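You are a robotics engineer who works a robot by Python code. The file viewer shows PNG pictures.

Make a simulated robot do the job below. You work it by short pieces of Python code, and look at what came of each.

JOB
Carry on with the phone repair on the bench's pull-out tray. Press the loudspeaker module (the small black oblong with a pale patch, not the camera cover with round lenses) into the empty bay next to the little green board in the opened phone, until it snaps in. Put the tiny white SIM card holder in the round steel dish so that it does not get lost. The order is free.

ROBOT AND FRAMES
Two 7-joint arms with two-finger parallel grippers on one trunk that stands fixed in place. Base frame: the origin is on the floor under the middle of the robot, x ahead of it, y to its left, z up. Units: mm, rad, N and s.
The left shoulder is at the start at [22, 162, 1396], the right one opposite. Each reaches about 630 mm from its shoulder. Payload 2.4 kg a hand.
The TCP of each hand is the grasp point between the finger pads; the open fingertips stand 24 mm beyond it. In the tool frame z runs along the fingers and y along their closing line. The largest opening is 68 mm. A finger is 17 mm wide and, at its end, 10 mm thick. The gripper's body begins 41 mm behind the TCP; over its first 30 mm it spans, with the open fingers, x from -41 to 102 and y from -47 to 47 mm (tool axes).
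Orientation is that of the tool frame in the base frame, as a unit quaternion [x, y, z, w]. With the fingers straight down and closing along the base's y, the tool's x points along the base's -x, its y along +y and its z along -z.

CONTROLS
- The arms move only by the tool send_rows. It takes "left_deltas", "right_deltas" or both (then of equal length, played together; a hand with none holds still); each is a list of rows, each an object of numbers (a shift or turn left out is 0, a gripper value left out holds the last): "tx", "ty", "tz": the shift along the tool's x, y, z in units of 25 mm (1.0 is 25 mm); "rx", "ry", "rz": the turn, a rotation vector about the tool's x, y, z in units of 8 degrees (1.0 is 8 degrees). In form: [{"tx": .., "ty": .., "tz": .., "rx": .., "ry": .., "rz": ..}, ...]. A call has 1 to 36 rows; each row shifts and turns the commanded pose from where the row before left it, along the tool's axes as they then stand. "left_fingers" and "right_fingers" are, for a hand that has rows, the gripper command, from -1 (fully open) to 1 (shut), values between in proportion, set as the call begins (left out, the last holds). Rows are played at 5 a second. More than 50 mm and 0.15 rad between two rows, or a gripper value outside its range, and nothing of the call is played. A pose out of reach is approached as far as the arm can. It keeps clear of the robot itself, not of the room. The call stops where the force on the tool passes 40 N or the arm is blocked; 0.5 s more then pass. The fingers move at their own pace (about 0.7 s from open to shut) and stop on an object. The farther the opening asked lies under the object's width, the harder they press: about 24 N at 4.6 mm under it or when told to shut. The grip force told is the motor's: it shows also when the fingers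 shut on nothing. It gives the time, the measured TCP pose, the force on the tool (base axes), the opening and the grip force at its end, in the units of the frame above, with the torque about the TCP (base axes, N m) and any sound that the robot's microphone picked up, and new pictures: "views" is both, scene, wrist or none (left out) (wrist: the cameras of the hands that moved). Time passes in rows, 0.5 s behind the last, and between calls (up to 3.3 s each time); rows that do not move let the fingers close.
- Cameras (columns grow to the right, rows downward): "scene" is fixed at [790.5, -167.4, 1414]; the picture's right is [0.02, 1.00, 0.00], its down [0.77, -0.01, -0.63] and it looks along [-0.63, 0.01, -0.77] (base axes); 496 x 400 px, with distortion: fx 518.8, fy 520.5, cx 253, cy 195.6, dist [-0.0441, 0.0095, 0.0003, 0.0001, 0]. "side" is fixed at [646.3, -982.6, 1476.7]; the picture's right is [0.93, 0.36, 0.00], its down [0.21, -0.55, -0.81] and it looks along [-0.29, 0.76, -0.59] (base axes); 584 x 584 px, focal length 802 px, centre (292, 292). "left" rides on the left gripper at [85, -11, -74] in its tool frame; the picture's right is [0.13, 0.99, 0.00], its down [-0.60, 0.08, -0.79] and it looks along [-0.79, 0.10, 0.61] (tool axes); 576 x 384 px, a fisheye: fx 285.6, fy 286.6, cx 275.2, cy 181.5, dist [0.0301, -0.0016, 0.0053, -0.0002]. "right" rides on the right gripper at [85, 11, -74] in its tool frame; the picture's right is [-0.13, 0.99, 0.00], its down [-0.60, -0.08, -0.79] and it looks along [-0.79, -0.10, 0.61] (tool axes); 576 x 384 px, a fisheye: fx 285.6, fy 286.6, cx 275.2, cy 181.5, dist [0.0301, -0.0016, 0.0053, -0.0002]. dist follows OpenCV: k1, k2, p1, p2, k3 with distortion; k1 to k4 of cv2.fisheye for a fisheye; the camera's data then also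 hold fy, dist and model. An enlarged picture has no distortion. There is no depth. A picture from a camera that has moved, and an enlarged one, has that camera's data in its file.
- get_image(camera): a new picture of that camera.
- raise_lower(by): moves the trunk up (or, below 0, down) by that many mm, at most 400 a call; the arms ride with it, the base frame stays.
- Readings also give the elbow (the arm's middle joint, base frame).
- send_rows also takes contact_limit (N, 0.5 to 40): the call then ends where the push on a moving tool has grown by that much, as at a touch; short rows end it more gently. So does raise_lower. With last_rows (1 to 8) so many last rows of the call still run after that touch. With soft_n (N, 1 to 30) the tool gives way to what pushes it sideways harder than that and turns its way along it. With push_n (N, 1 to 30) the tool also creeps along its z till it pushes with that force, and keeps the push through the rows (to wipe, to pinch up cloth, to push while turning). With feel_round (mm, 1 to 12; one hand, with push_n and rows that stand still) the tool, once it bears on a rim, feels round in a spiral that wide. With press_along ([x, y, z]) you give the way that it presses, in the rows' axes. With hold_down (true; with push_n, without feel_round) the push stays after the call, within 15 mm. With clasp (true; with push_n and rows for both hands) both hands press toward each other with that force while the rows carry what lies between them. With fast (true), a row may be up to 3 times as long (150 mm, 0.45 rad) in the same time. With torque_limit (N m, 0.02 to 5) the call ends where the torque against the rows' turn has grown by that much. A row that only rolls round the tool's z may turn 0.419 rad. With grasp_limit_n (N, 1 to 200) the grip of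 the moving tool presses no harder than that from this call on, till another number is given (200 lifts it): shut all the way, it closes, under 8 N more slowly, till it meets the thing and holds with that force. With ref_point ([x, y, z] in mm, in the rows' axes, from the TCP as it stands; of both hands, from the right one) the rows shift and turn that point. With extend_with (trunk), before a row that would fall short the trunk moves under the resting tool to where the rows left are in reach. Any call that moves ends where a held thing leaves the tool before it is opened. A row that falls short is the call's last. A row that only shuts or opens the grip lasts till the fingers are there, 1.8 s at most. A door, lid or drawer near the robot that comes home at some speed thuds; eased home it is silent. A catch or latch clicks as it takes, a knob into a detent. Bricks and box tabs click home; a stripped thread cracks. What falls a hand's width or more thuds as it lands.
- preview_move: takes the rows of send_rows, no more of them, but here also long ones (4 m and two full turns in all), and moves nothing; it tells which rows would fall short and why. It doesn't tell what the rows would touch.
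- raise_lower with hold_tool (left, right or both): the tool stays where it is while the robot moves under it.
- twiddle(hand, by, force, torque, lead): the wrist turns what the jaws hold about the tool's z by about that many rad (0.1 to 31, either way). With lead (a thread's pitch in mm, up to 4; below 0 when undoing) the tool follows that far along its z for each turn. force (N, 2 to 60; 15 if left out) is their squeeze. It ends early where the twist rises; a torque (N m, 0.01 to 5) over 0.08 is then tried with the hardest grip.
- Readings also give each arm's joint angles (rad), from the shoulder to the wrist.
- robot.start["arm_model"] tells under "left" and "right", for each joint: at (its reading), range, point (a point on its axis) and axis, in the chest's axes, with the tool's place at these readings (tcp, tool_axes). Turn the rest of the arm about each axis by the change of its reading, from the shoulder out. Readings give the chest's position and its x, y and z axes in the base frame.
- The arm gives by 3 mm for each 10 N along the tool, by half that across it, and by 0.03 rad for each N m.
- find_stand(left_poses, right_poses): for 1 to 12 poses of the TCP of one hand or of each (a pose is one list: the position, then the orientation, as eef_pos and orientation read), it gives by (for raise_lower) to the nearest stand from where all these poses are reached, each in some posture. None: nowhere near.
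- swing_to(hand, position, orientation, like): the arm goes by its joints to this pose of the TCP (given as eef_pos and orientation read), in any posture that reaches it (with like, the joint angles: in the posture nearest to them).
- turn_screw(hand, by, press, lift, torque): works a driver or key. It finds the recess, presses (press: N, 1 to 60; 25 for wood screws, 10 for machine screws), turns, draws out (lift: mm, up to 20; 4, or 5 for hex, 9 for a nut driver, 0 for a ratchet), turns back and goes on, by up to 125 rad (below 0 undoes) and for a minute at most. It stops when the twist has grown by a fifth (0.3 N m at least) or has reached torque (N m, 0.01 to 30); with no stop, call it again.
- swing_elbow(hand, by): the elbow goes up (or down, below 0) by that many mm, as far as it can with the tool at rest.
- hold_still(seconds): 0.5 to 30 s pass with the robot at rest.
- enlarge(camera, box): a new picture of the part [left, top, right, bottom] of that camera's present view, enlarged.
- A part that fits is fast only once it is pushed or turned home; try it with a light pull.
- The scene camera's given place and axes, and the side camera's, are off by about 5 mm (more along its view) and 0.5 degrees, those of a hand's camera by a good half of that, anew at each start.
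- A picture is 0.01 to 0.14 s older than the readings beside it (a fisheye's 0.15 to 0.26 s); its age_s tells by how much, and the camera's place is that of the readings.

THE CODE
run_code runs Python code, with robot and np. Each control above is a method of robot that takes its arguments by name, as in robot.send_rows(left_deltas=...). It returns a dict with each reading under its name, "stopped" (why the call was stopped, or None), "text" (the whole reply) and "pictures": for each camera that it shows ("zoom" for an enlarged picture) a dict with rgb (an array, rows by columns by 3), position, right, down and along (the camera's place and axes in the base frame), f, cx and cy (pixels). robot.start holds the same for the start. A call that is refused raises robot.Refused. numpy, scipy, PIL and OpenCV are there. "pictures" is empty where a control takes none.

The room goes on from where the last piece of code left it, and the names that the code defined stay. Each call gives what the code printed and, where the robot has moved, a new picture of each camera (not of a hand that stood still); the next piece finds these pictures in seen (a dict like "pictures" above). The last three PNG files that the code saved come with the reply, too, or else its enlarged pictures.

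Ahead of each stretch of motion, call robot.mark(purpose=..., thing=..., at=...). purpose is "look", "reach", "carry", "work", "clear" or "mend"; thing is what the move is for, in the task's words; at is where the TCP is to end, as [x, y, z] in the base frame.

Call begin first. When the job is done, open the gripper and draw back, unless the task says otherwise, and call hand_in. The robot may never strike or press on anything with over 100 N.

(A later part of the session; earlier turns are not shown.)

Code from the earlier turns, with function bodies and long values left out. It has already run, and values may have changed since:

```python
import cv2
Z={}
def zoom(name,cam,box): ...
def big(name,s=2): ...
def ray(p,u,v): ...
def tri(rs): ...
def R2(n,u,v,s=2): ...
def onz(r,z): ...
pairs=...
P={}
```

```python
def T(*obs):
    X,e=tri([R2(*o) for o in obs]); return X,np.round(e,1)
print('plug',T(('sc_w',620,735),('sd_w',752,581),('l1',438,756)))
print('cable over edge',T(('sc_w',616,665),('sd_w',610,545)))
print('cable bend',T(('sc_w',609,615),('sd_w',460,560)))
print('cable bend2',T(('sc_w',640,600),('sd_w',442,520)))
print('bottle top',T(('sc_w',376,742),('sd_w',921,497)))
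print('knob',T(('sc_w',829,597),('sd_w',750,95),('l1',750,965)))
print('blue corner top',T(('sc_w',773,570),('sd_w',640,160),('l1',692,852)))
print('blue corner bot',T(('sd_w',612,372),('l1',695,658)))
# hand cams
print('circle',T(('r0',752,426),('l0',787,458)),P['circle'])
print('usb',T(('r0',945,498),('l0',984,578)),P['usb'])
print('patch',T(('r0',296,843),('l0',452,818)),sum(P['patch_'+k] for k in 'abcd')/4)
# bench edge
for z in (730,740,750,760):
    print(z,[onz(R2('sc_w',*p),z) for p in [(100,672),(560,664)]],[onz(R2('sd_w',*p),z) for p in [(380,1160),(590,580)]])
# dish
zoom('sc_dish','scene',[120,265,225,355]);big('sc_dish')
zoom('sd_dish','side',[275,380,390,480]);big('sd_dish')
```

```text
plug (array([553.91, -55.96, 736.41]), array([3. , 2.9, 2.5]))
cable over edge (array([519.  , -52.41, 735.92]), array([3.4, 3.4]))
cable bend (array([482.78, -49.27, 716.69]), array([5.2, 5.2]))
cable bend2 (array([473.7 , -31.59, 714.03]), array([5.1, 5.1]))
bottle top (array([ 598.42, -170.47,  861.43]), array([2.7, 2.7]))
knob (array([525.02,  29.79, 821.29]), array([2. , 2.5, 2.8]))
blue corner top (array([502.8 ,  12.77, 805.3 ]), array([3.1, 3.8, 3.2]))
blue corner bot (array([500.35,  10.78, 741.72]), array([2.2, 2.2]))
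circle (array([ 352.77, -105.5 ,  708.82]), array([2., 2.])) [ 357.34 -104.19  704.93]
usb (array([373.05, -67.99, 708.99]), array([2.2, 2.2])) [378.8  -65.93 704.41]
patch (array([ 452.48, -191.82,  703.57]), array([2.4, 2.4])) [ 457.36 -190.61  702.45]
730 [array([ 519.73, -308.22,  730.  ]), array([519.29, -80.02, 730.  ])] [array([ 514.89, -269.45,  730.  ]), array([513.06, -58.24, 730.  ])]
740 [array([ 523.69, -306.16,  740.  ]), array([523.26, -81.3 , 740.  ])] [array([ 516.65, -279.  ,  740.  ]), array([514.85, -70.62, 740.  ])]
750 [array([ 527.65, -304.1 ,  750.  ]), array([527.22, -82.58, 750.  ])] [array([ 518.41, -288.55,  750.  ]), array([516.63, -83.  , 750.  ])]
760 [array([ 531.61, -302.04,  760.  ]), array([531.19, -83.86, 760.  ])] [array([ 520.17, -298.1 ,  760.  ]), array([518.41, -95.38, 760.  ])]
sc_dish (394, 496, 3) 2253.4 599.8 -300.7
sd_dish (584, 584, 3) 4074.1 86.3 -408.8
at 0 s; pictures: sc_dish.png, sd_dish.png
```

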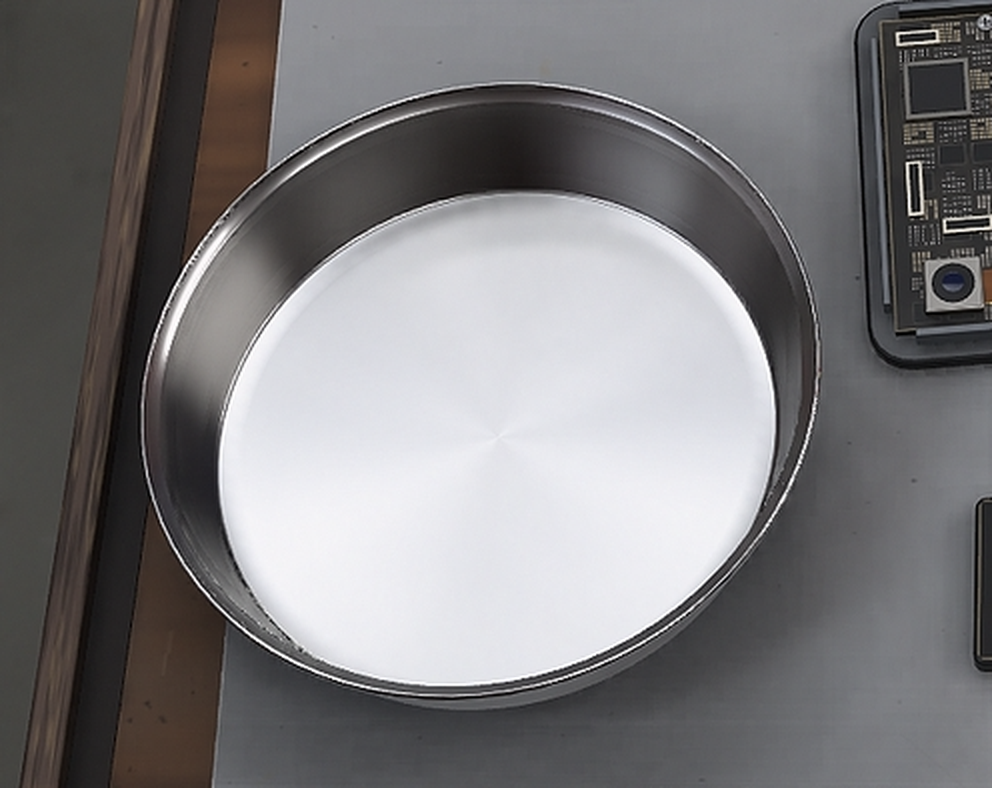

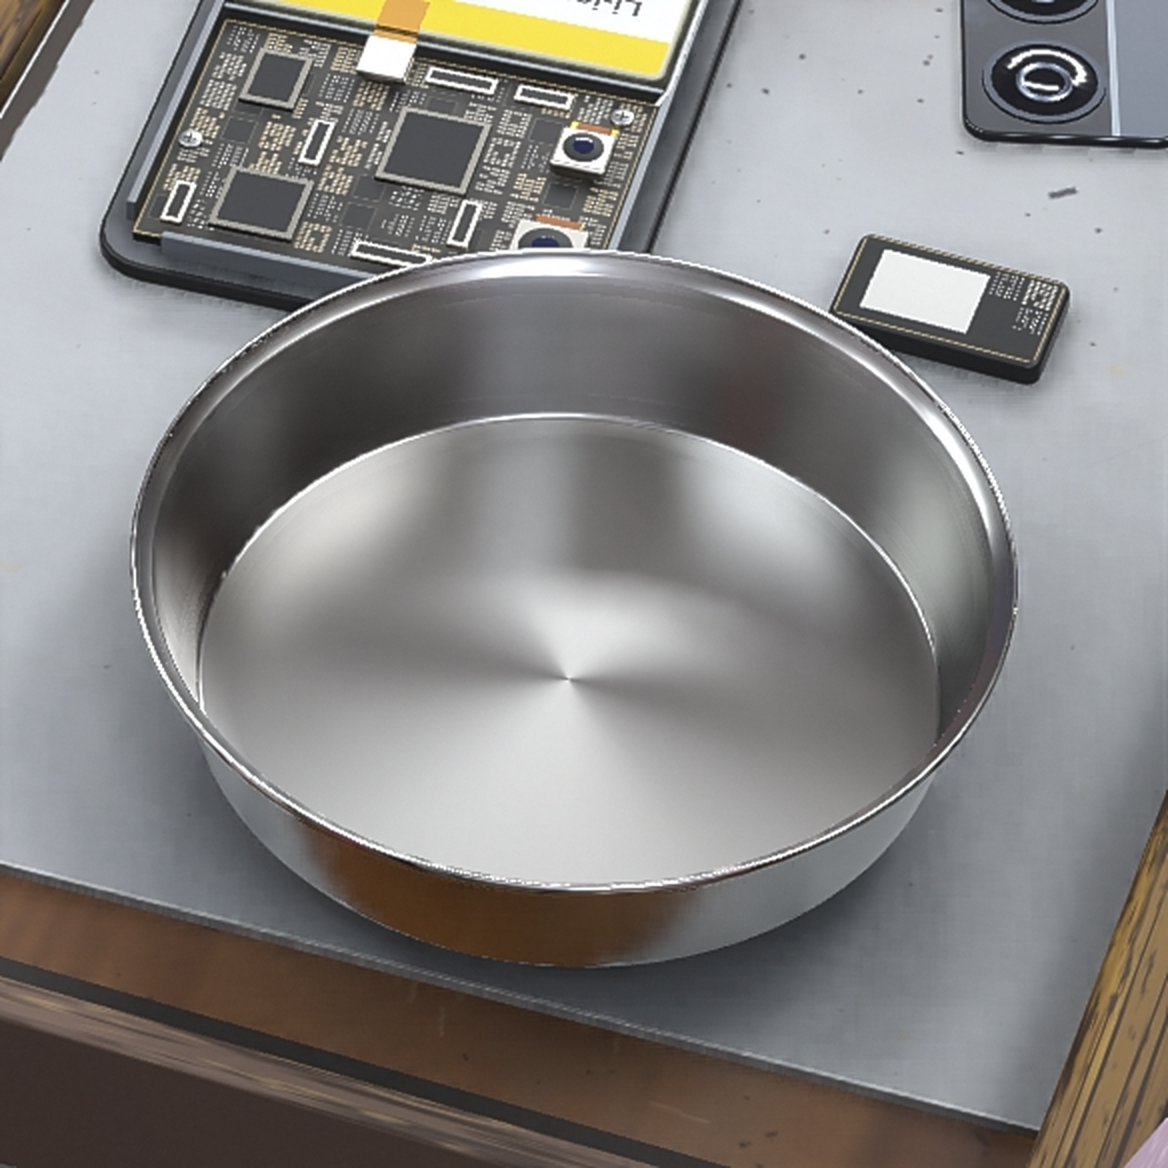

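```python
from scipy.spatial.transform import Rotation as Rot
print('dish centre',T(('sc_dish',498,437),('sd_dish',568,679)))
for z in (720,725,730,735):
    a=np.array([onz(R2('sc_dish',*p),z) for p in [(141,415),(820,360),(520,83),(450,697)]])
    b=np.array([onz(R2('sd_dish',*p),z) for p in [(132,560),(1018,580),(575,250),(575,892)]])
    def circ(a):
        A=np.c_[2*a[:,:2],np.ones(len(a))];s=np.linalg.lstsq(A,(a[:,:2]**2).sum(1),rcond=None)[0];return s[:2],np.sqrt(s[2]+s[0]**2+s[1]**2)
    print(z,circ(a),circ(b))
print('tray corner',T(('sc_w',903,335),('sd_w',38,87)))
print('front edge',[onz(R2('sc_w',*p),708) for p in [(78,348),(500,341),(500,365)]])
def Rtool(yaw=0,pitch=0):
    # yaw about base z (deg); pitch>0 leans the fingertips forward (+x)
    R0=np.array([[-1,0,0],[0,1,0],[0,0,-1.]])
    return Rot.from_euler('z',yaw,degrees=True).as_matrix()@Rot.from_euler('y',-pitch,degrees=True).as_matrix()@R0
def pose(p,R): return list(map(float,p))+list(map(float,Rot.from_matrix(R).as_quat()))
tests={'spk':pose([458,-191,726],Rtool(0)),'bay':pose([356,-74,730],Rtool(4)),'sim':pose([477,-75,724],Rtool(4)),'sim90':pose([477,-75,724],Rtool(94)),'sim-90':pose([477,-75,724],Rtool(-86)),'dish':pose([430,-285,726],Rtool(0))}
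for k,v in tests.items():
    print(k,robot.find_stand(right_poses=[v])['text'], '| L', robot.find_stand(left_poses=[v])['text'])
print(robot.find_stand(right_poses=[tests[k] for k in ('spk','bay','sim','dish')]))
```

```text
dish centre (array([ 436.37, -280.93,  707.8 ]), array([3.2, 3.2]))
720 (array([ 434.54, -282.95]), np.float64(56.89775814592333)) (array([ 430.54, -269.82]), np.float64(56.80825598831187))
725 (array([ 437.11, -282.12]), np.float64(56.48783193450141)) (array([ 431.97, -274.53]), np.float64(56.43288757290056))
730 (array([ 439.67, -281.28]), np.float64(56.07790572307124)) (array([ 433.39, -279.24]), np.float64(56.05751915748977))
735 (array([ 442.23, -280.45]), np.float64(55.66797951164913)) (array([ 434.82, -283.95]), np.float64(55.68215074207768))
tray corner (array([299.39, 155.06, 695.51]), array([1.7, 1.7]))
front edge [array([ 311.47, -348.91,  708.  ]), array([310.43, -95.24, 708.  ]), array([327.63, -96.34, 708.  ])]
spk by: -500.0 | L by: None
bay by: -400.0 | L by: -500.0
sim by: -600.0 | L by: None
sim90 by: -600.0 | L by: None
sim-90 by: -600.0 | L by: None
dish by: -500.0 | L by: None
{'stopped': None, 'text': 'by: -600.0', 'by': -600.0, 'pictures': {}}
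at 0 s; pictures: scene, side
```

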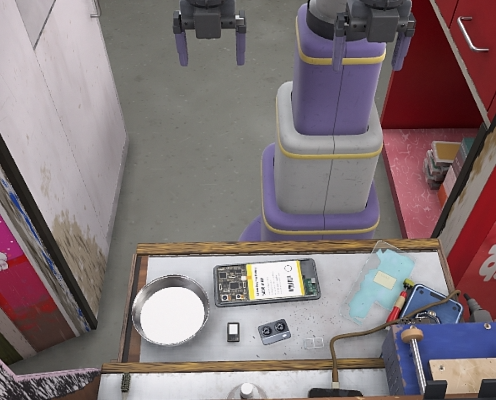

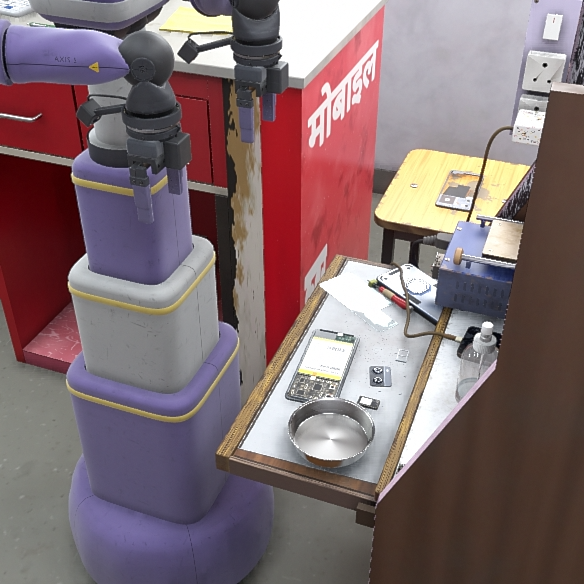

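```python
from scipy.optimize import least_squares
AM=robot.start['arm_model']
def fk(hand,q,pts=False):
    m=AM[hand]; Rr=np.eye(3); t=np.zeros(3); out=[]
    for i in range(7):
        p=np.array(m['point'][i]);a=np.array(m['axis'][i]);a=a/np.linalg.norm(a)
        out.append(Rr@p+t)
        Ri=Rot.from_rotvec(a*(q[i]-m['at'][i])).as_matrix()
        t=t+Rr@(p-Ri@p);Rr=Rr@Ri
    tcp=Rr@np.array(m['tcp'])+t; Rt=Rr@np.array(m['tool_axes']).T
    return (tcp,Rt,np.array(out)) if pts else (tcp,Rt)
C0=np.array(robot.start['chest position']);CA=np.array(robot.start['chest axes']).T
def ik(hand,p,R,dz,q0=None):
    m=AM[hand];q0=np.array(m['at']) if q0 is None else np.array(q0)
    lo,hi=np.array(m['range']).T
    def f(q):
        t,Rt=fk(hand,q); t=C0+[0,0,dz]+CA@t;Rt=CA@Rt
        return np.r_[t-p,300*Rot.from_matrix(Rt@R.T).as_rotvec(),0.5*(q-q0)]
    s=least_squares(f,np.clip(q0,lo+1e-3,hi-1e-3),bounds=(lo,hi))
    r=f(s.x);pts=fk(hand,s.x,True)[2]@CA.T+C0+[0,0,dz]
    return s.x,np.linalg.norm(r[:3]),np.linalg.norm(r[3:6])/300,pts
for q4 in (0.035,0.2,0.4,0.6,0.8,1.0):
    q=np.array(AM['right']['at']);q[3]=q4;pts=fk('right',q,True)[2];print(q4,np.linalg.norm(pts[5]-pts[1]))
for dz in (-400,-450,-500,-550,-600):
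    for k,(p,R) in {'spk':([457,-191,723],Rtool(0)),'bay':([356,-74,730],Rtool(4)),'sim':([476,-75,722],Rtool(94)),'dish':([435,-281,734],Rtool(80))}.items():
        q,e,er,pts=ik('right',np.array(p),R,dz);print(dz,k,q,round(e,1),round(er,3),'elbow',pts[3])
zoom('fing_sd','side',[70,60,230,240]);big('fing_sd')
zoom('fing_sc','scene',[160,0,260,80]);big('fing_sc')
```

```text
0.035 460.7930141951112
0.2 462.88425125853354
0.4 461.2045248621237
0.6 454.92389380783203
0.8 444.1054207045821
1.0 428.8577739398266
-400 spk [ 1.01  0.19 -0.33  0.73  0.38 -1.68  0.07] 0.0 0.0 elbow [ 234.72 -197.68  889.26]
-400 bay [ 0.67  0.21 -0.62  1.6   0.57 -2.01  0.62] 0.0 0.0 elbow [ 185.02 -195.79  822.67]
-400 sim [ 1.24 -0.14 -0.4   0.23  0.33 -1.43 -1.41] 8.8 0.016 elbow [ 252.58 -117.56  941.2 ]
-400 dish [ 0.97  0.48 -0.44  0.86  0.64 -1.71 -1.41] 0.0 0.0 elbow [ 213.72 -261.73  890.7 ]
-450 spk [ 1.05  0.22 -0.33  0.87  0.41 -1.86  0.11] 0.0 0.0 elbow [ 238.52 -204.33  849.79]
-450 bay [ 0.91  0.35 -0.83  1.67  0.93 -2.01  0.85] 0.0 0.0 elbow [ 214.47 -226.21  816.98]
-450 sim [ 1.35 -0.14 -0.42  0.23  0.37 -1.55 -1.41] 1.8 0.003 elbow [ 257.04 -116.83  915.96]
-450 dish [ 1.04  0.52 -0.44  0.96  0.68 -1.86 -1.37] 0.0 0.0 elbow [ 217.29 -269.92  856.42]
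-500 spk [ 1.15  0.23 -0.33  0.92  0.43 -1.99  0.13] 0.0 0.0 elbow [ 246.12 -206.55  820.18]
-500 bay [ 1.13  0.42 -0.95  1.69  1.18 -2.01  0.98] 0.0 0.0 elbow [ 233.64 -239.48  811.83]
-500 sim [ 1.4  -0.11 -0.47  0.38  0.45 -1.73 -1.37] 0.0 0.0 elbow [ 259.39 -123.84  876.39]
-500 dish [ 1.14  0.53 -0.45  0.99  0.7  -1.99 -1.36] 0.0 0.0 elbow [ 224.67 -272.54  828.52]
-550 spk [ 1.34  0.34 -0.65  0.89  0.81 -2.01  0.26] 0.0 0.0 elbow [ 251.45 -226.84  812.11]
-550 bay [ 1.35  0.45 -1.04  1.67  1.38 -2.01  1.05] 0.0 0.0 elbow [ 244.7  -244.75  807.14]
-550 sim [ 1.56 -0.14 -0.41  0.24  0.41 -1.78 -1.4 ] 0.4 0.001 elbow [ 258.31 -117.23  866.37]
-550 dish [ 1.36  0.61 -0.72  0.95  0.96 -2.01 -1.28] 0.0 0.0 elbow [ 227.47 -284.55  820.38]
-600 spk [ 1.56  0.37 -0.89  0.79  1.04 -2.01  0.29] 0.0 0.0 elbow [ 253.42 -228.15  807.62]
-600 bay [ 1.56  0.45 -1.12  1.6   1.56 -2.01  1.07] 0.0 0.0 elbow [ 248.13 -244.71  802.93]
-600 sim [ 1.68 -0.15 -0.37  0.23  0.4  -1.87 -1.41] 5.8 0.011 elbow [ 254.47 -117.22  843.47]
-600 dish [ 1.61  0.62 -1.    0.84  1.17 -2.01 -1.27] 0.0 0.0 elbow [ 229.17 -283.    816.01]
fing_sd (584, 584, 3) 2602.9 752.7 752.7
fing_sc (394, 496, 3) 2526.3 459.0 956.8
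at 0 s; pictures: fing_sd.png, fing_sc.png
```

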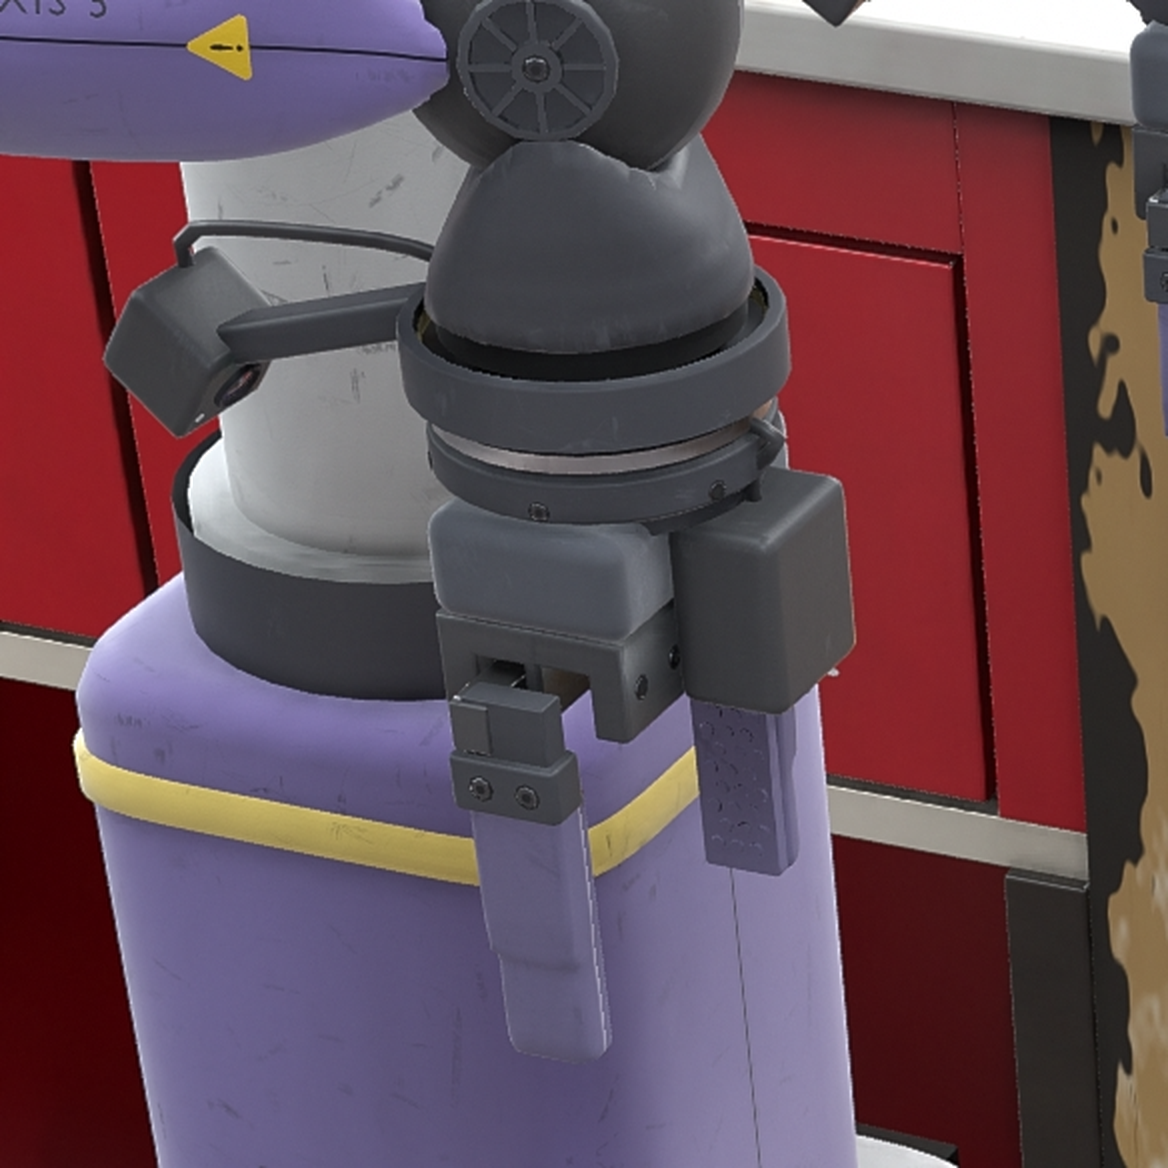

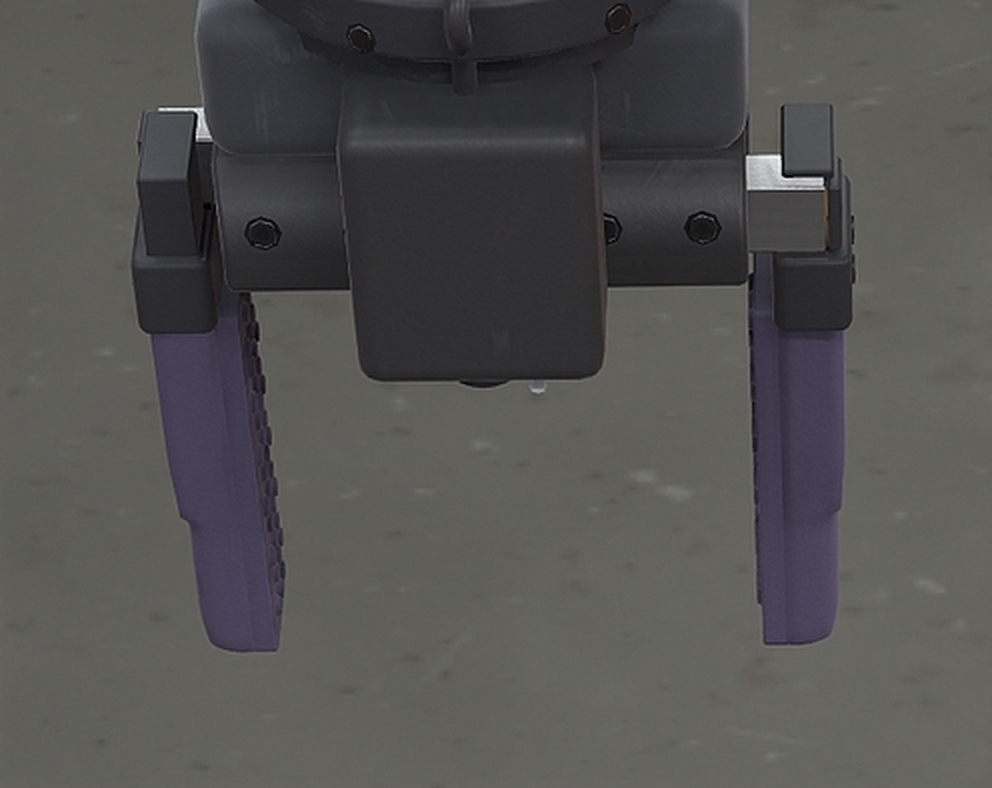

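```python
def fs(*ps): return robot.find_stand(right_poses=list(ps))['by']
for x in (440,450,460,465,470,475,480,490,500,520,550):
    print(x,fs(pose([x,-75,723],Rtool(94))),[fs(pose([x,-75,723],Rtool(4,p))) for p in (0,5,10,20)])
for x in (440,450,455,460,465):
    print('spk',x,[fs(pose([x,-191,724],Rtool(0,p))) for p in (0,3,5,10)])
print(robot.preview_move(right_deltas=[dict(tx=-11.1,ty=0.9,tz=10.7)])['text'])
```

```text
440 -500.0 [-500.0, -500.0, -400.0, -400.0]
450 -600.0 [-600.0, -500.0, -500.0, -400.0]
460 -600.0 [-600.0, -500.0, -500.0, -400.0]
465 -600.0 [-600.0, -600.0, -500.0, -400.0]
470 -600.0 [-600.0, -600.0, -500.0, -500.0]
475 -600.0 [-600.0, -600.0, -500.0, -500.0]
480 -600.0 [-600.0, -600.0, -600.0, -500.0]
490 -600.0 [-600.0, -600.0, -600.0, -500.0]
500 -600.0 [-600.0, -600.0, -600.0, -500.0]
520 -600.0 [-600.0, -600.0, -600.0, -600.0]
550 None [None, None, -600.0, -600.0]
spk 440 [-500.0, -500.0, -500.0, -400.0]
spk 450 [-500.0, -500.0, -500.0, -400.0]
spk 455 [-500.0, -500.0, -500.0, -500.0]
spk 460 [-600.0, -500.0, -500.0, -500.0]
spk 465 [-600.0, -500.0, -500.0, -500.0]
right hand would fall short: row 1 (row 1: the arm is stretched; short by 205.0 mm and 0.0 rad; the last pose is in reach with the trunk moved by -350.0 mm; with extend_with the robot looks for a place from which the rows are in reach)
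at 0 s; pictures: scene, side
```

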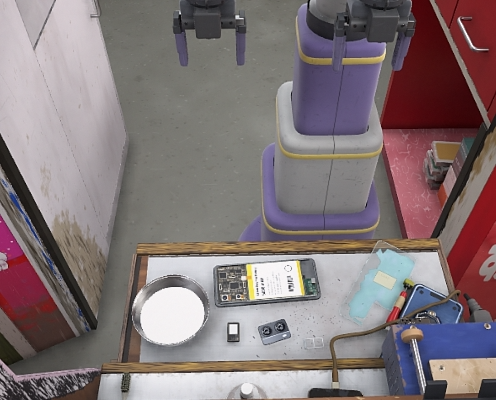

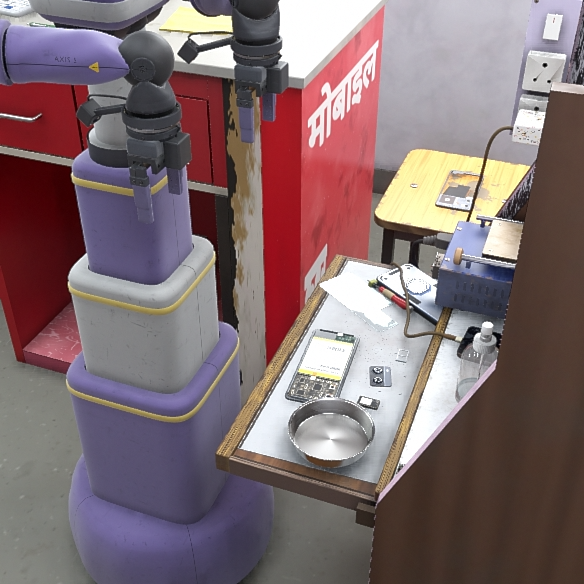

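```python
import time
t0=time.time()
def maxx(z,by,lo=150,hi=700):
    for _ in range(7):
        m=(lo+hi)/2; b=fs(pose([m,-161,z],Rtool(0)))
        if b is not None and b>=by: lo=m
        else: hi=m
    return lo
for by,zs in ((-200,(950,850)),(-400,(750,650)),(-500,(700,600,500)),(-600,(700,600,500,400))):
    for z in zs:
        x=maxx(z,by); print(by,z,round(x),'r if rigid',round(np.hypot(x-22.6,z+166-1397-by)),round(time.time()-t0))
S=robot.start['pictures']
def T0(a,b): 
    X,e=tri([ray(S['scene'],*a),ray(S['side'],*b)]);return X,np.round(e,1)
print('col low front corners',T0((268,229),(160,427)),T0((377,228),(237,352)))
print('col mid',T0((283,155),(143,321)),T0((380,153),(216,260)))
```

```text
-200 950 399 r if rigid 385 0
-200 850 361 r if rigid 383 1
-400 750 429 r if rigid 415 1
-400 650 391 r if rigid 410 1
-500 700 455 r if rigid 434 2
-500 600 434 r if rigid 431 2
-500 500 382 r if rigid 427 2
-600 700 541 r if rigid 523 2
-600 600 550 r if rigid 528 3
-600 500 532 r if rigid 526 3
-600 400 489 r if rigid 521 3
col low front corners (array([  76.16, -119.24,  436.37]), array([12.6, 12.6])) (array([102.48, 128.29, 440.39]), array([5.6, 5.6]))
col mid (array([ 50.15, -92.94, 651.77]), array([9.1, 9.1])) (array([ 89.64,  92.51, 678.57]), array([3.1, 3.1]))
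at 0 s; pictures: scene, side
```

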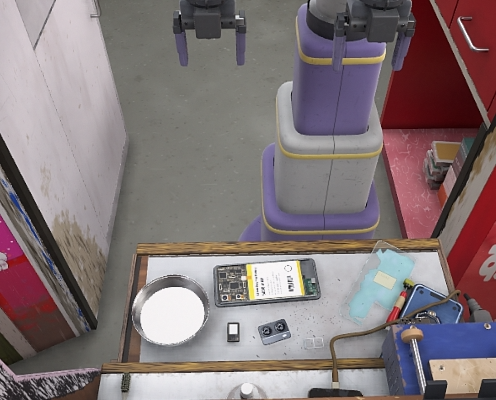

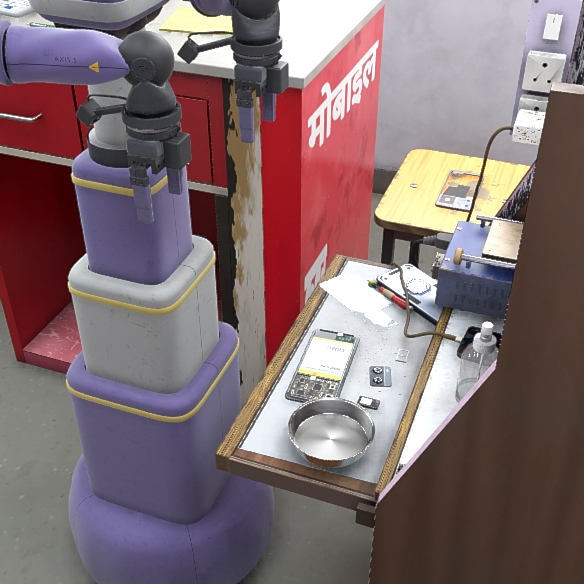

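```python
for by in (0,-100,-200,-300,-400,-500,-600):
    pts=[]
    for dz in (0,-50,-100,-150,-200,-250):
        z=1397+by-166+dz
        x=maxx(z,by,200,600); pts.append((x,z+166))
    a=np.array(pts);A=np.c_[2*a,np.ones(len(a))];s=np.linalg.lstsq(A,(a**2).sum(1),rcond=None)[0]
    print(by,a[:,0].round(),'centre',s[:2],'r',np.sqrt(s[2]+s[0]**2+s[1]**2).round())
def prev_to(p):
    d=np.array(p)-robot.start['right_eef_pos']
    return robot.preview_move(right_deltas=[dict(tx=-d[0]/25,ty=d[1]/25,tz=-d[2]/25)])['text']
for p in ([477,-75,722],[490,-75,722],[510,-75,722],[456,-191,722],[356,-74,730]):
    print(p,prev_to(p))
```

```text
0 [459. 391. 381. 362. 338. 300.] centre [ 520.21 1192.2 ] r 195.0
-100 [466. 397. 388. 369. 344. 306.] centre [ 526.46 1092.2 ] r 195.0
-200 [472. 403. 394. 378. 350. 312.] centre [ 513.04 1003.41] r 176.0
-300 [475. 416. 406. 391. 362. 325.] centre [477.71 929.92] r 134.0
-400 [438. 434. 425. 406. 381. 344.] centre [ 61.89 995.35] r 376.0
-500 [456. 456. 447. 428. 403. 366.] centre [107.15 883.57] r 350.0
-600 [550. 547. 541. 525. 506. 478.] centre [ 92.92 792.61] r 457.0
[477, -75, 722] right hand would fall short: row 1 (row 1: the arm is stretched; short by 233.0 mm and 0.0 rad; the last pose is in reach with the trunk moved by -450.0 mm; with extend_with the robot looks for a place from which the rows are in reach)
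[490, -75, 722] right hand would fall short: row 1 (row 1: the arm is stretched; short by 242.0 mm and 0.0 rad; the last pose is in reach with the trunk moved by -450.0 mm; with extend_with the robot looks for a place from which the rows are in reach)
[510, -75, 722] right hand would fall short: row 1 (row 1: the arm is stretched; short by 256.0 mm and 0.0 rad; the last pose is in reach with the trunk moved by -550.0 mm; with extend_with the robot looks for a place from which the rows are in reach)
[456, -191, 722] right hand would fall short: row 1 (row 1: the arm is stretched; short by 207.0 mm and 0.0 rad; the last pose is in reach with the trunk moved by -350.0 mm; with extend_with the robot looks for a place from which the rows are in reach)
[356, -74, 730] right hand would fall short: row 1 (row 1: the arm is stretched; short by 152.0 mm and 0.0 rad; the last pose is in reach with the trunk moved by -250.0 mm; with extend_with the robot looks for a place from which the rows are in reach)
at 0 s; pictures: scene, side
```

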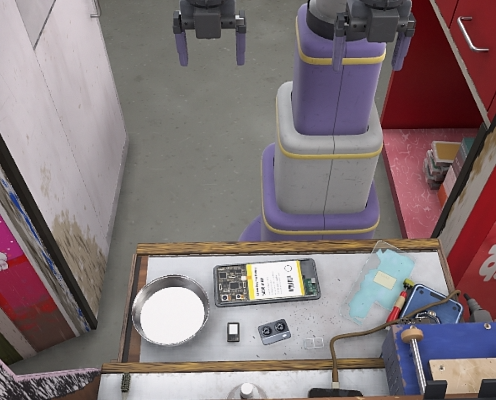

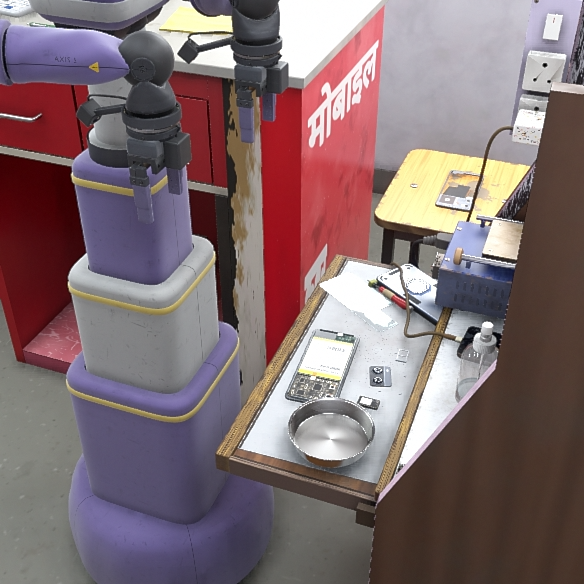

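```python
zoom('rf_a68','right',[150,105,220,175]);big('rf_a68')
zoom('rf_b68','right',[330,90,400,160]);big('rf_b68')
zoom('r0_bay','right',[355,72,395,112]);big('r0_bay')
for n in ('rf_a68','rf_b68','r0_bay'): print({a:b for a,b in Z[n].items() if a!='rgb'})
```

```text
rf_a68 (576, 576, 3) 2049.7 976.9 608.7
rf_b68 (576, 576, 3) 2014.4 -391.7 717.5
r0_bay (576, 576, 3) 2148.7 -525.8 1015.0
{'position': array([  94.2, -201.3, 1066.4]), 'right': array([ 0.13,  0.99, -0.  ]), 'down': array([ 0.61, -0.08,  0.79]), 'along': array([ 0.79, -0.1 , -0.61]), 'f': 2049.7, 'cx': 976.9, 'cy': 608.7, 'age_s': 0.235}
{'position': array([  94.2, -201.3, 1066.4]), 'right': array([ 0.13,  0.99, -0.  ]), 'down': array([ 0.61, -0.08,  0.79]), 'along': array([ 0.79, -0.1 , -0.61]), 'f': 2014.4, 'cx': -391.7, 'cy': 717.5, 'age_s': 0.235}
{'position': array([  94.2, -201.3, 1066.4]), 'right': array([ 0.13,  0.99, -0.  ]), 'down': array([ 0.61, -0.08,  0.79]), 'along': array([ 0.79, -0.1 , -0.61]), 'f': 2148.7, 'cx': -525.8, 'cy': 1015.0, 'age_s': 0.235}
at 0 s; pictures: rf_a68.png, rf_b68.png, r0_bay.png
```

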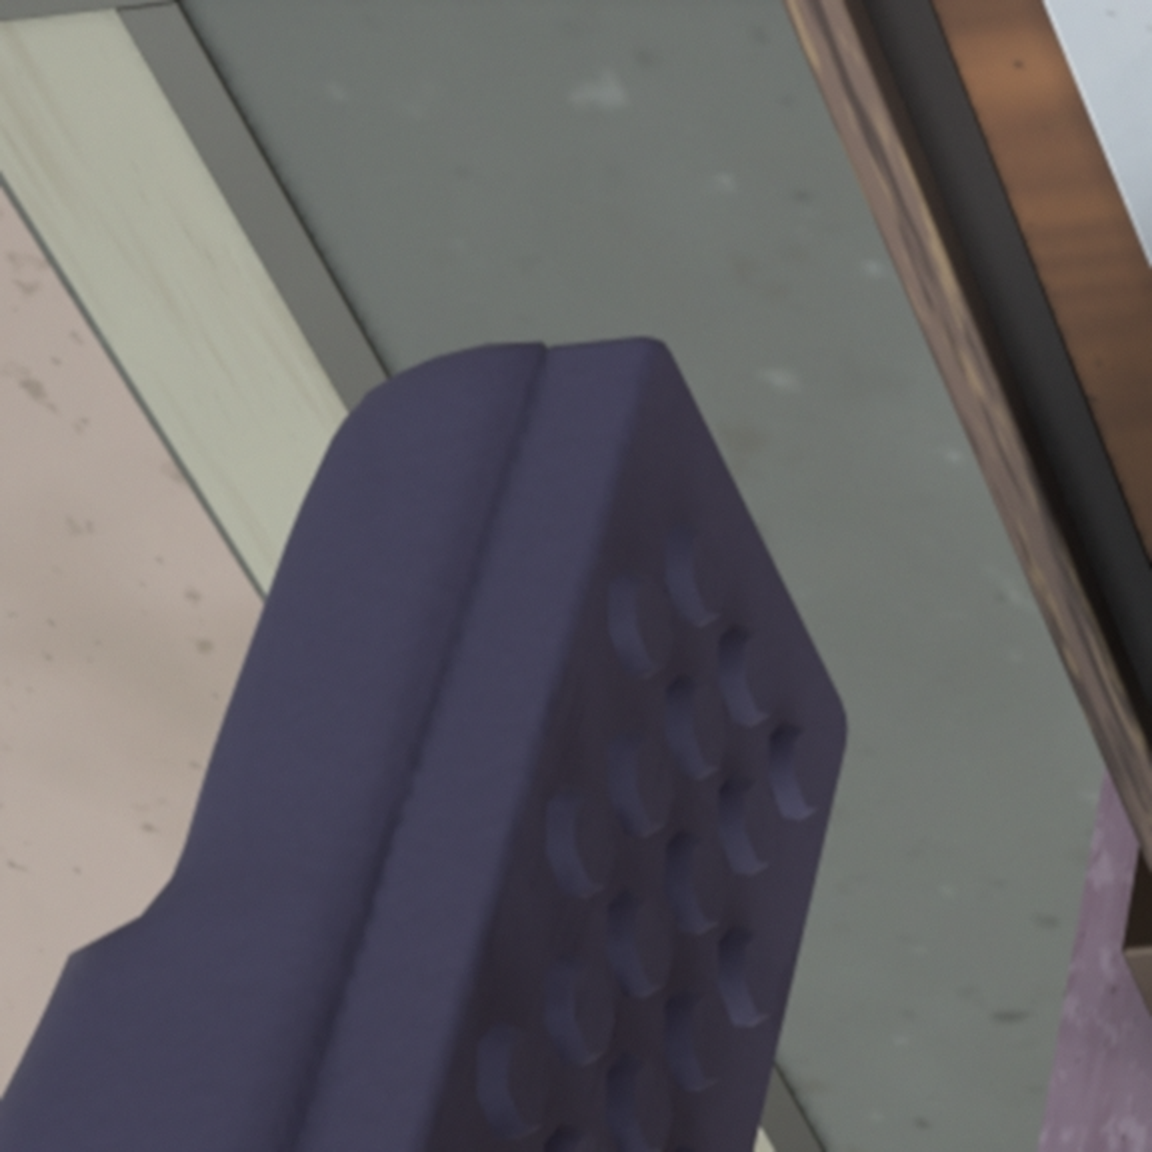

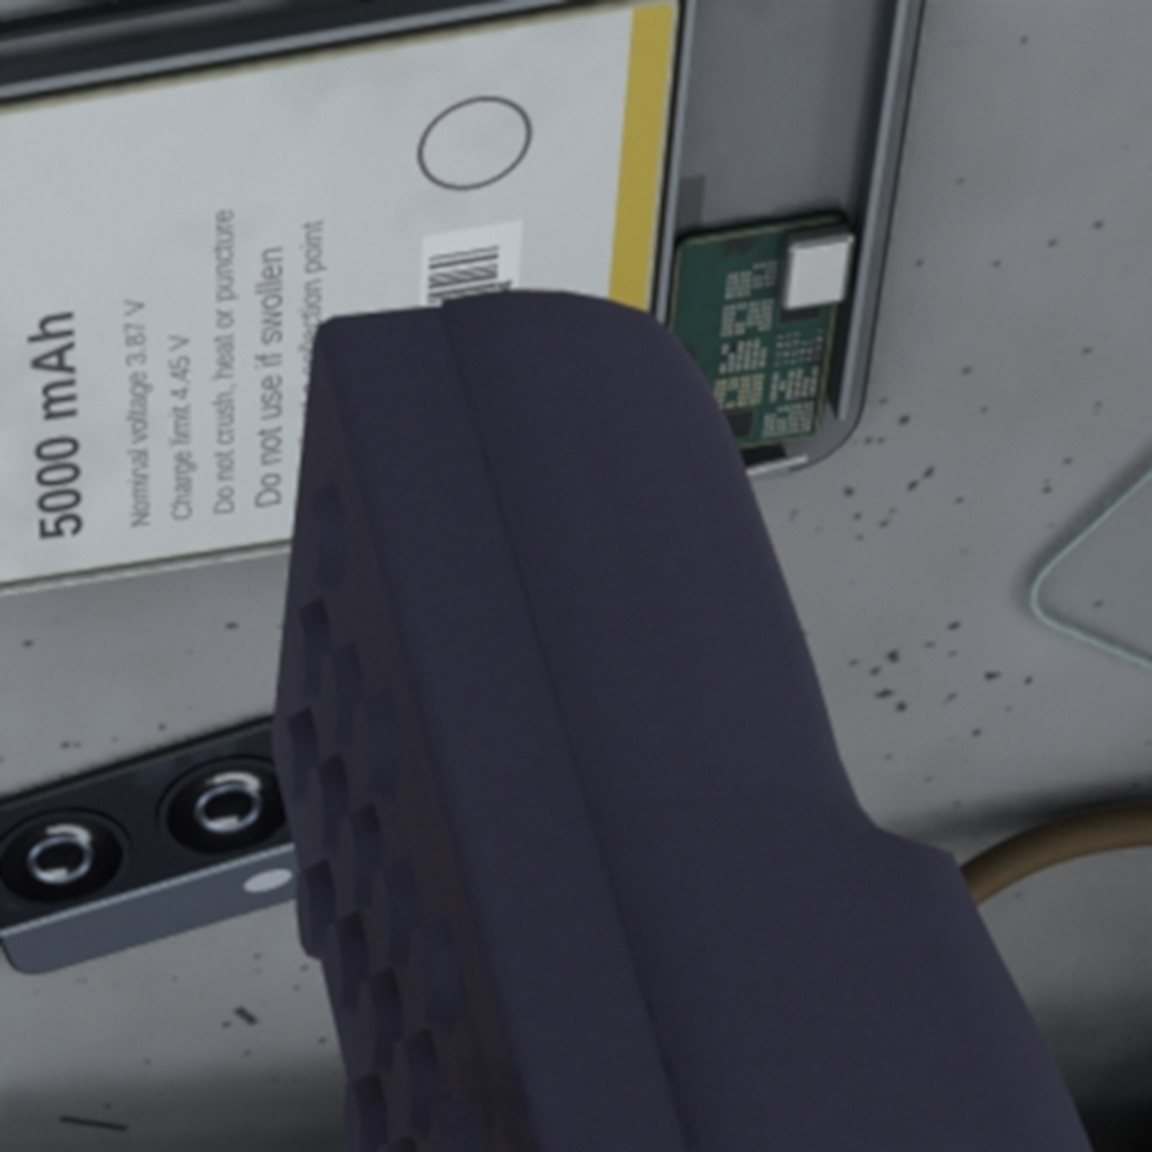

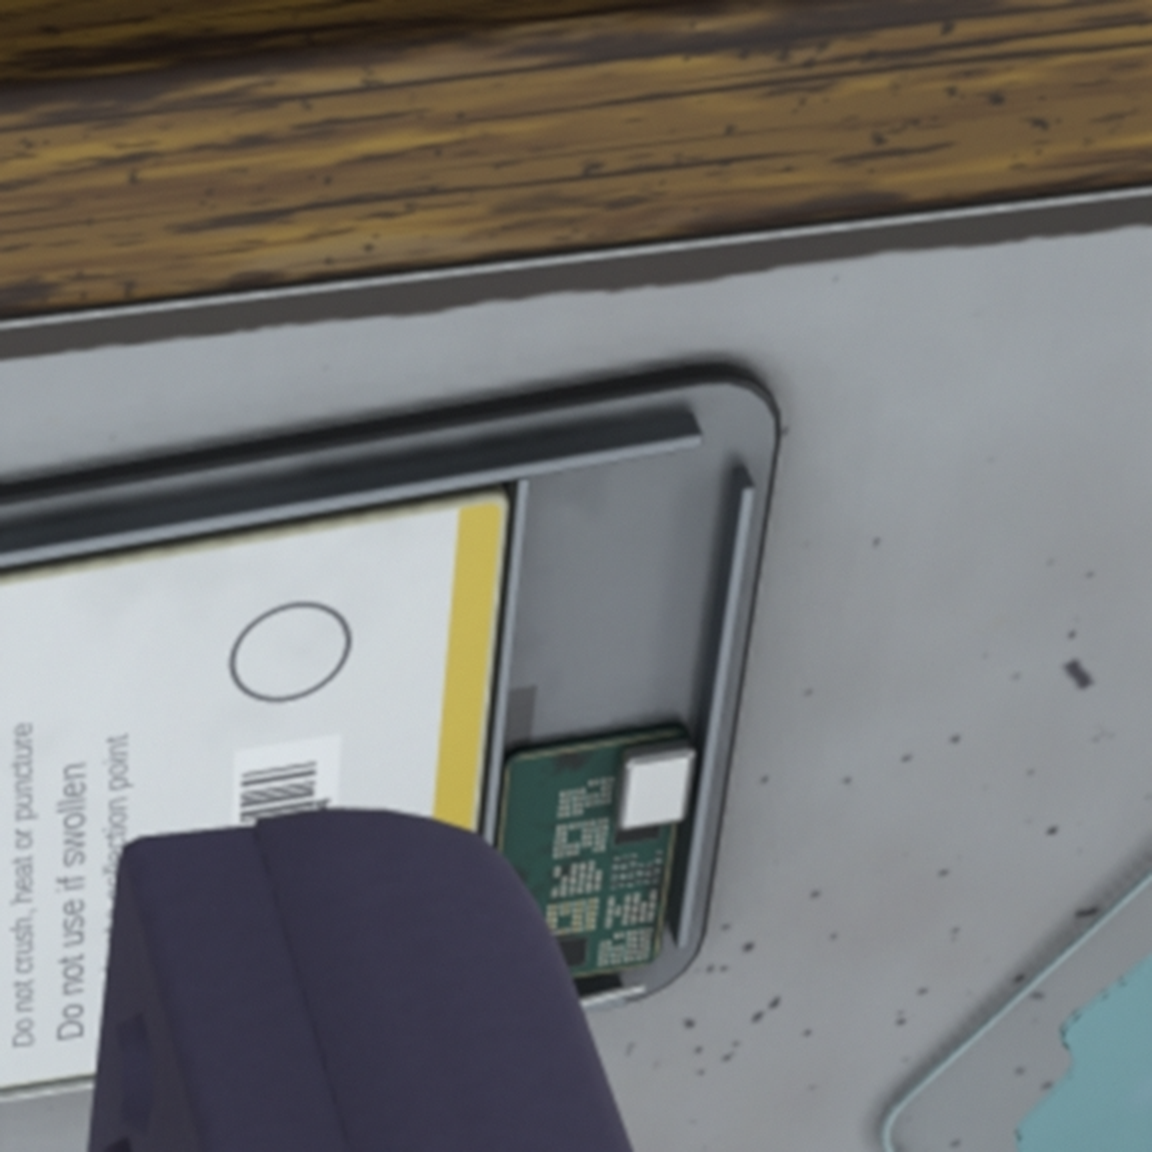

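```python
last=robot.start
def cur(r=None,hand='right'):
    r=r or last
    return np.array(r[hand+'_eef_pos'],float),Rot.from_quat(r[hand+'_orientation']).as_matrix()
p0,R0=cur()
def totool(r,p,R): return R.T@(r[0]-p),R.T@r[1]
for n,u,v in (('rf_a68',664,337),('rf_a68',850,720),('rf_b68',316,320),('rf_b68',271,735)):
    r=totool(R2(n,u,v),p0,R0);print(n,onz(r,24))
for u,v in ((278,651),(763,644)): 
    r=totool(R2('fing_sc',u,v),p0,R0);print('scene',onz(r,24))
for u,v in ((706,862),(779,875)): 
    r=totool(R2('fing_sd',u,v),p0,R0);print('side',onz(r,24))
def rows_from(poses,start):
    p,R=start;rows=[]
    for q,Q in poses:
        d=R.T@(np.array(q)-p)/25; w=Rot.from_matrix(R.T@Q).as_rotvec()/np.radians(8)
        rows.append(dict(tx=float(d[0]),ty=float(d[1]),tz=float(d[2]),rx=float(w[0]),ry=float(w[1]),rz=float(w[2])));p,R=np.array(q,float),Q
    return rows
def ease(n):
    t=np.arange(1,n+1)/n; return 0.35*t+0.65*(0.5-0.5*np.cos(np.pi*t))
def path(start,pts,Rend,n,rot=(0,1)):
    # Bezier through control points pts, eased by arc length
    p,R=start;C=np.array([p]+[np.array(a,float) for a in pts]);from math import comb
    u=np.linspace(0,1,400);k=len(C)-1
    B=sum(comb(k,i)*((1-u)**(k-i)*u**i)[:,None]*C[i] for i in range(k+1))
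    s=np.r_[0,np.cumsum(np.linalg.norm(np.diff(B,axis=0),axis=1))];s/=max(s[-1],1e-9)
    w=Rot.from_matrix(R.T@Rend).as_rotvec();out=[]
    for e in ease(n):
        a=np.clip((e-rot[0])/(rot[1]-rot[0]),0,1)
        out.append((np.array([np.interp(e,s,B[:,j]) for j in range(3)]),R@Rot.from_rotvec(w*a).as_matrix()))
    return out
def grip(w): return float(1-2*w/68)
rows=rows_from(path(cur(),[[368,-197,998]],Rtool(0),8),cur())
print(robot.preview_move(right_deltas=rows)['text'])
for dz,z in ((0,998),(-190,808),(-450,808)):
    q,e,er,pts=ik('right',np.array([368-{0:0,-190:13,-450:55}[dz],-197,z]),Rtool(0),dz);print(dz,q,e,er,pts[3])
```

```text
rf_a68 [  7.25 -38.22  24.  ]
rf_a68 [ -9.51 -38.25  24.  ]
rf_b68 [ 7.22 34.31 24.  ]
rf_b68 [-9.16 34.2  24.  ]
scene [-12.43 -36.23  24.  ]
scene [-12.04  33.21  24.  ]
side [ 9.45 34.62 24.  ]
side [-6.73 34.97 24.  ]
every row is in reach
0 [ 0.48  0.29 -0.33  1.12  0.4  -1.51  0.16] 0.0036348714826002983 6.050018769999521e-06 [ 150.14 -220.85 1201.67]
-190 [ 0.42  0.31 -0.33  1.22  0.4  -1.54  0.18] 0.002955507805166805 5.024894958236364e-06 [ 136.83 -226.48 1005.33]
-450 [ 1.06  0.93 -0.79  2.    1.42 -2.01  0.92] 0.004241288654770294 1.203685803272364e-05 [ 169.49 -341.2   884.24]
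at 0 s; pictures: scene, side
```

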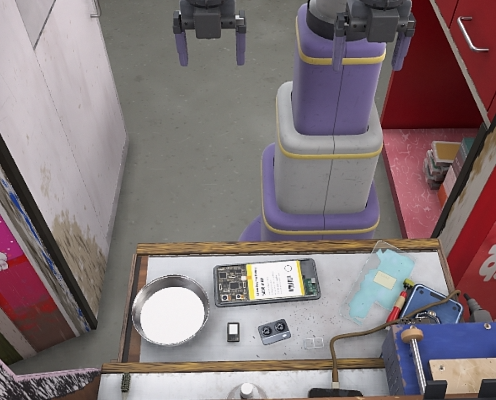

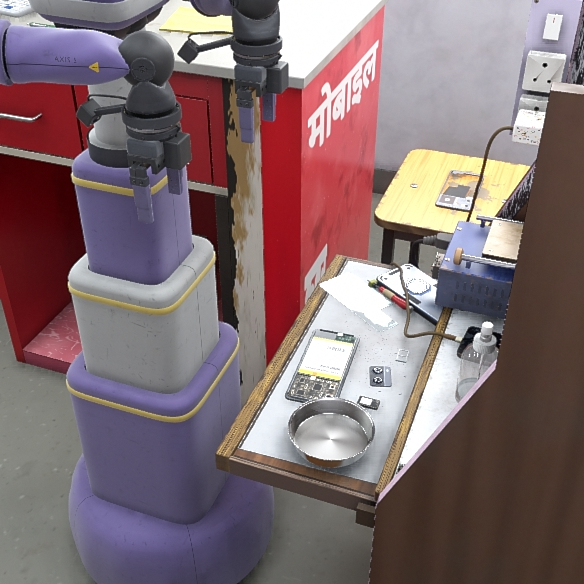

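```python
LOG=[]
def show(r):
    global last
    last=r;LOG.append(r);print(r['text']);return r
robot.mark(purpose='reach',thing='loudspeaker module',at=[456,-191,725])
show(robot.send_rows(right_deltas=rows,right_fingers=grip(32)))
POSE={n:cur(robot.start) for n in ('r0','rf_a68','rf_b68','r0_bay')}
if last['stopped'] is None:
    show(robot.raise_lower(by=-160,hold_tool='right'))
```

```text
time: 2.1
left_eef_pos: [226.1, -6.5, 1016.1]
left_orientation: [0.001, 1.0, 0.001, 0.0]
left_wrist_force: [0.6, 0.3, -0.6]
left_ft_torque: [0.04, -0.02, 0.03]
left_opening: 67.8
left_grip_force: 0.0
left_joint angles: [0.077, -0.016, -0.724, 1.74, 0.031, -1.799, 0.731]
left_elbow: [59.8, 140.8, 1157.4]
right_eef_pos: [365.3, -197.0, 997.0]
right_orientation: [0.0, 1.0, 0.0, -0.002]
right_wrist_force: [-0.2, -0.2, 1.1]
right_ft_torque: [0.0, 0.05, -0.04]
right_opening: 31.8
right_grip_force: 0.1
right_joint angles: [0.463, 0.312, -0.367, 1.166, 0.429, -1.518, 0.192]
right_elbow: [147.9, -223.5, 1202.1]
right joints allow a turn about the tool's z of: [3.491, -3.491]
trunk travel left (down, up): [-609.0, 241.0]
chest position: [7.5, -2.1, 1396.5]
chest axes: [[0.9999, 0.0, -0.0132], [0.0, 1.0, 0.0011], [0.0132, -0.0011, 0.9999]]
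time: 5.1
left_eef_pos: [227.2, -6.6, 857.5]
left_orientation: [0.001, 1.0, 0.001, 0.0]
left_wrist_force: [0.5, -1.0, -0.6]
left_ft_torque: [0.0, 0.01, 0.0]
left_opening: 67.8
left_grip_force: 0.0
left_joint angles: [0.082, -0.01, -0.733, 1.775, 0.016, -1.808, 0.737]
left_elbow: [60.1, 141.5, 999.2]
right_eef_pos: [365.7, -197.1, 997.4]
right_orientation: [0.0, 1.0, 0.001, 0.0]
right_wrist_force: [-0.3, -0.4, 0.2]
right_ft_torque: [-0.01, -0.01, 0.03]
right_opening: 31.8
right_grip_force: 0.0
right_joint angles: [0.688, 0.571, -0.457, 1.719, 0.813, -2.026, 0.52]
right_elbow: [175.1, -281.2, 1082.5]
trunk travel left (down, up): [-449.0, 401.0]
chest position: [15.1, -2.3, 1236.8]
chest axes: [[0.9988, 0.0001, -0.0485], [0.0, 1.0, 0.0013], [0.0485, -0.0013, 0.9988]]
at 5 s; pictures: scene, right, left, side
```

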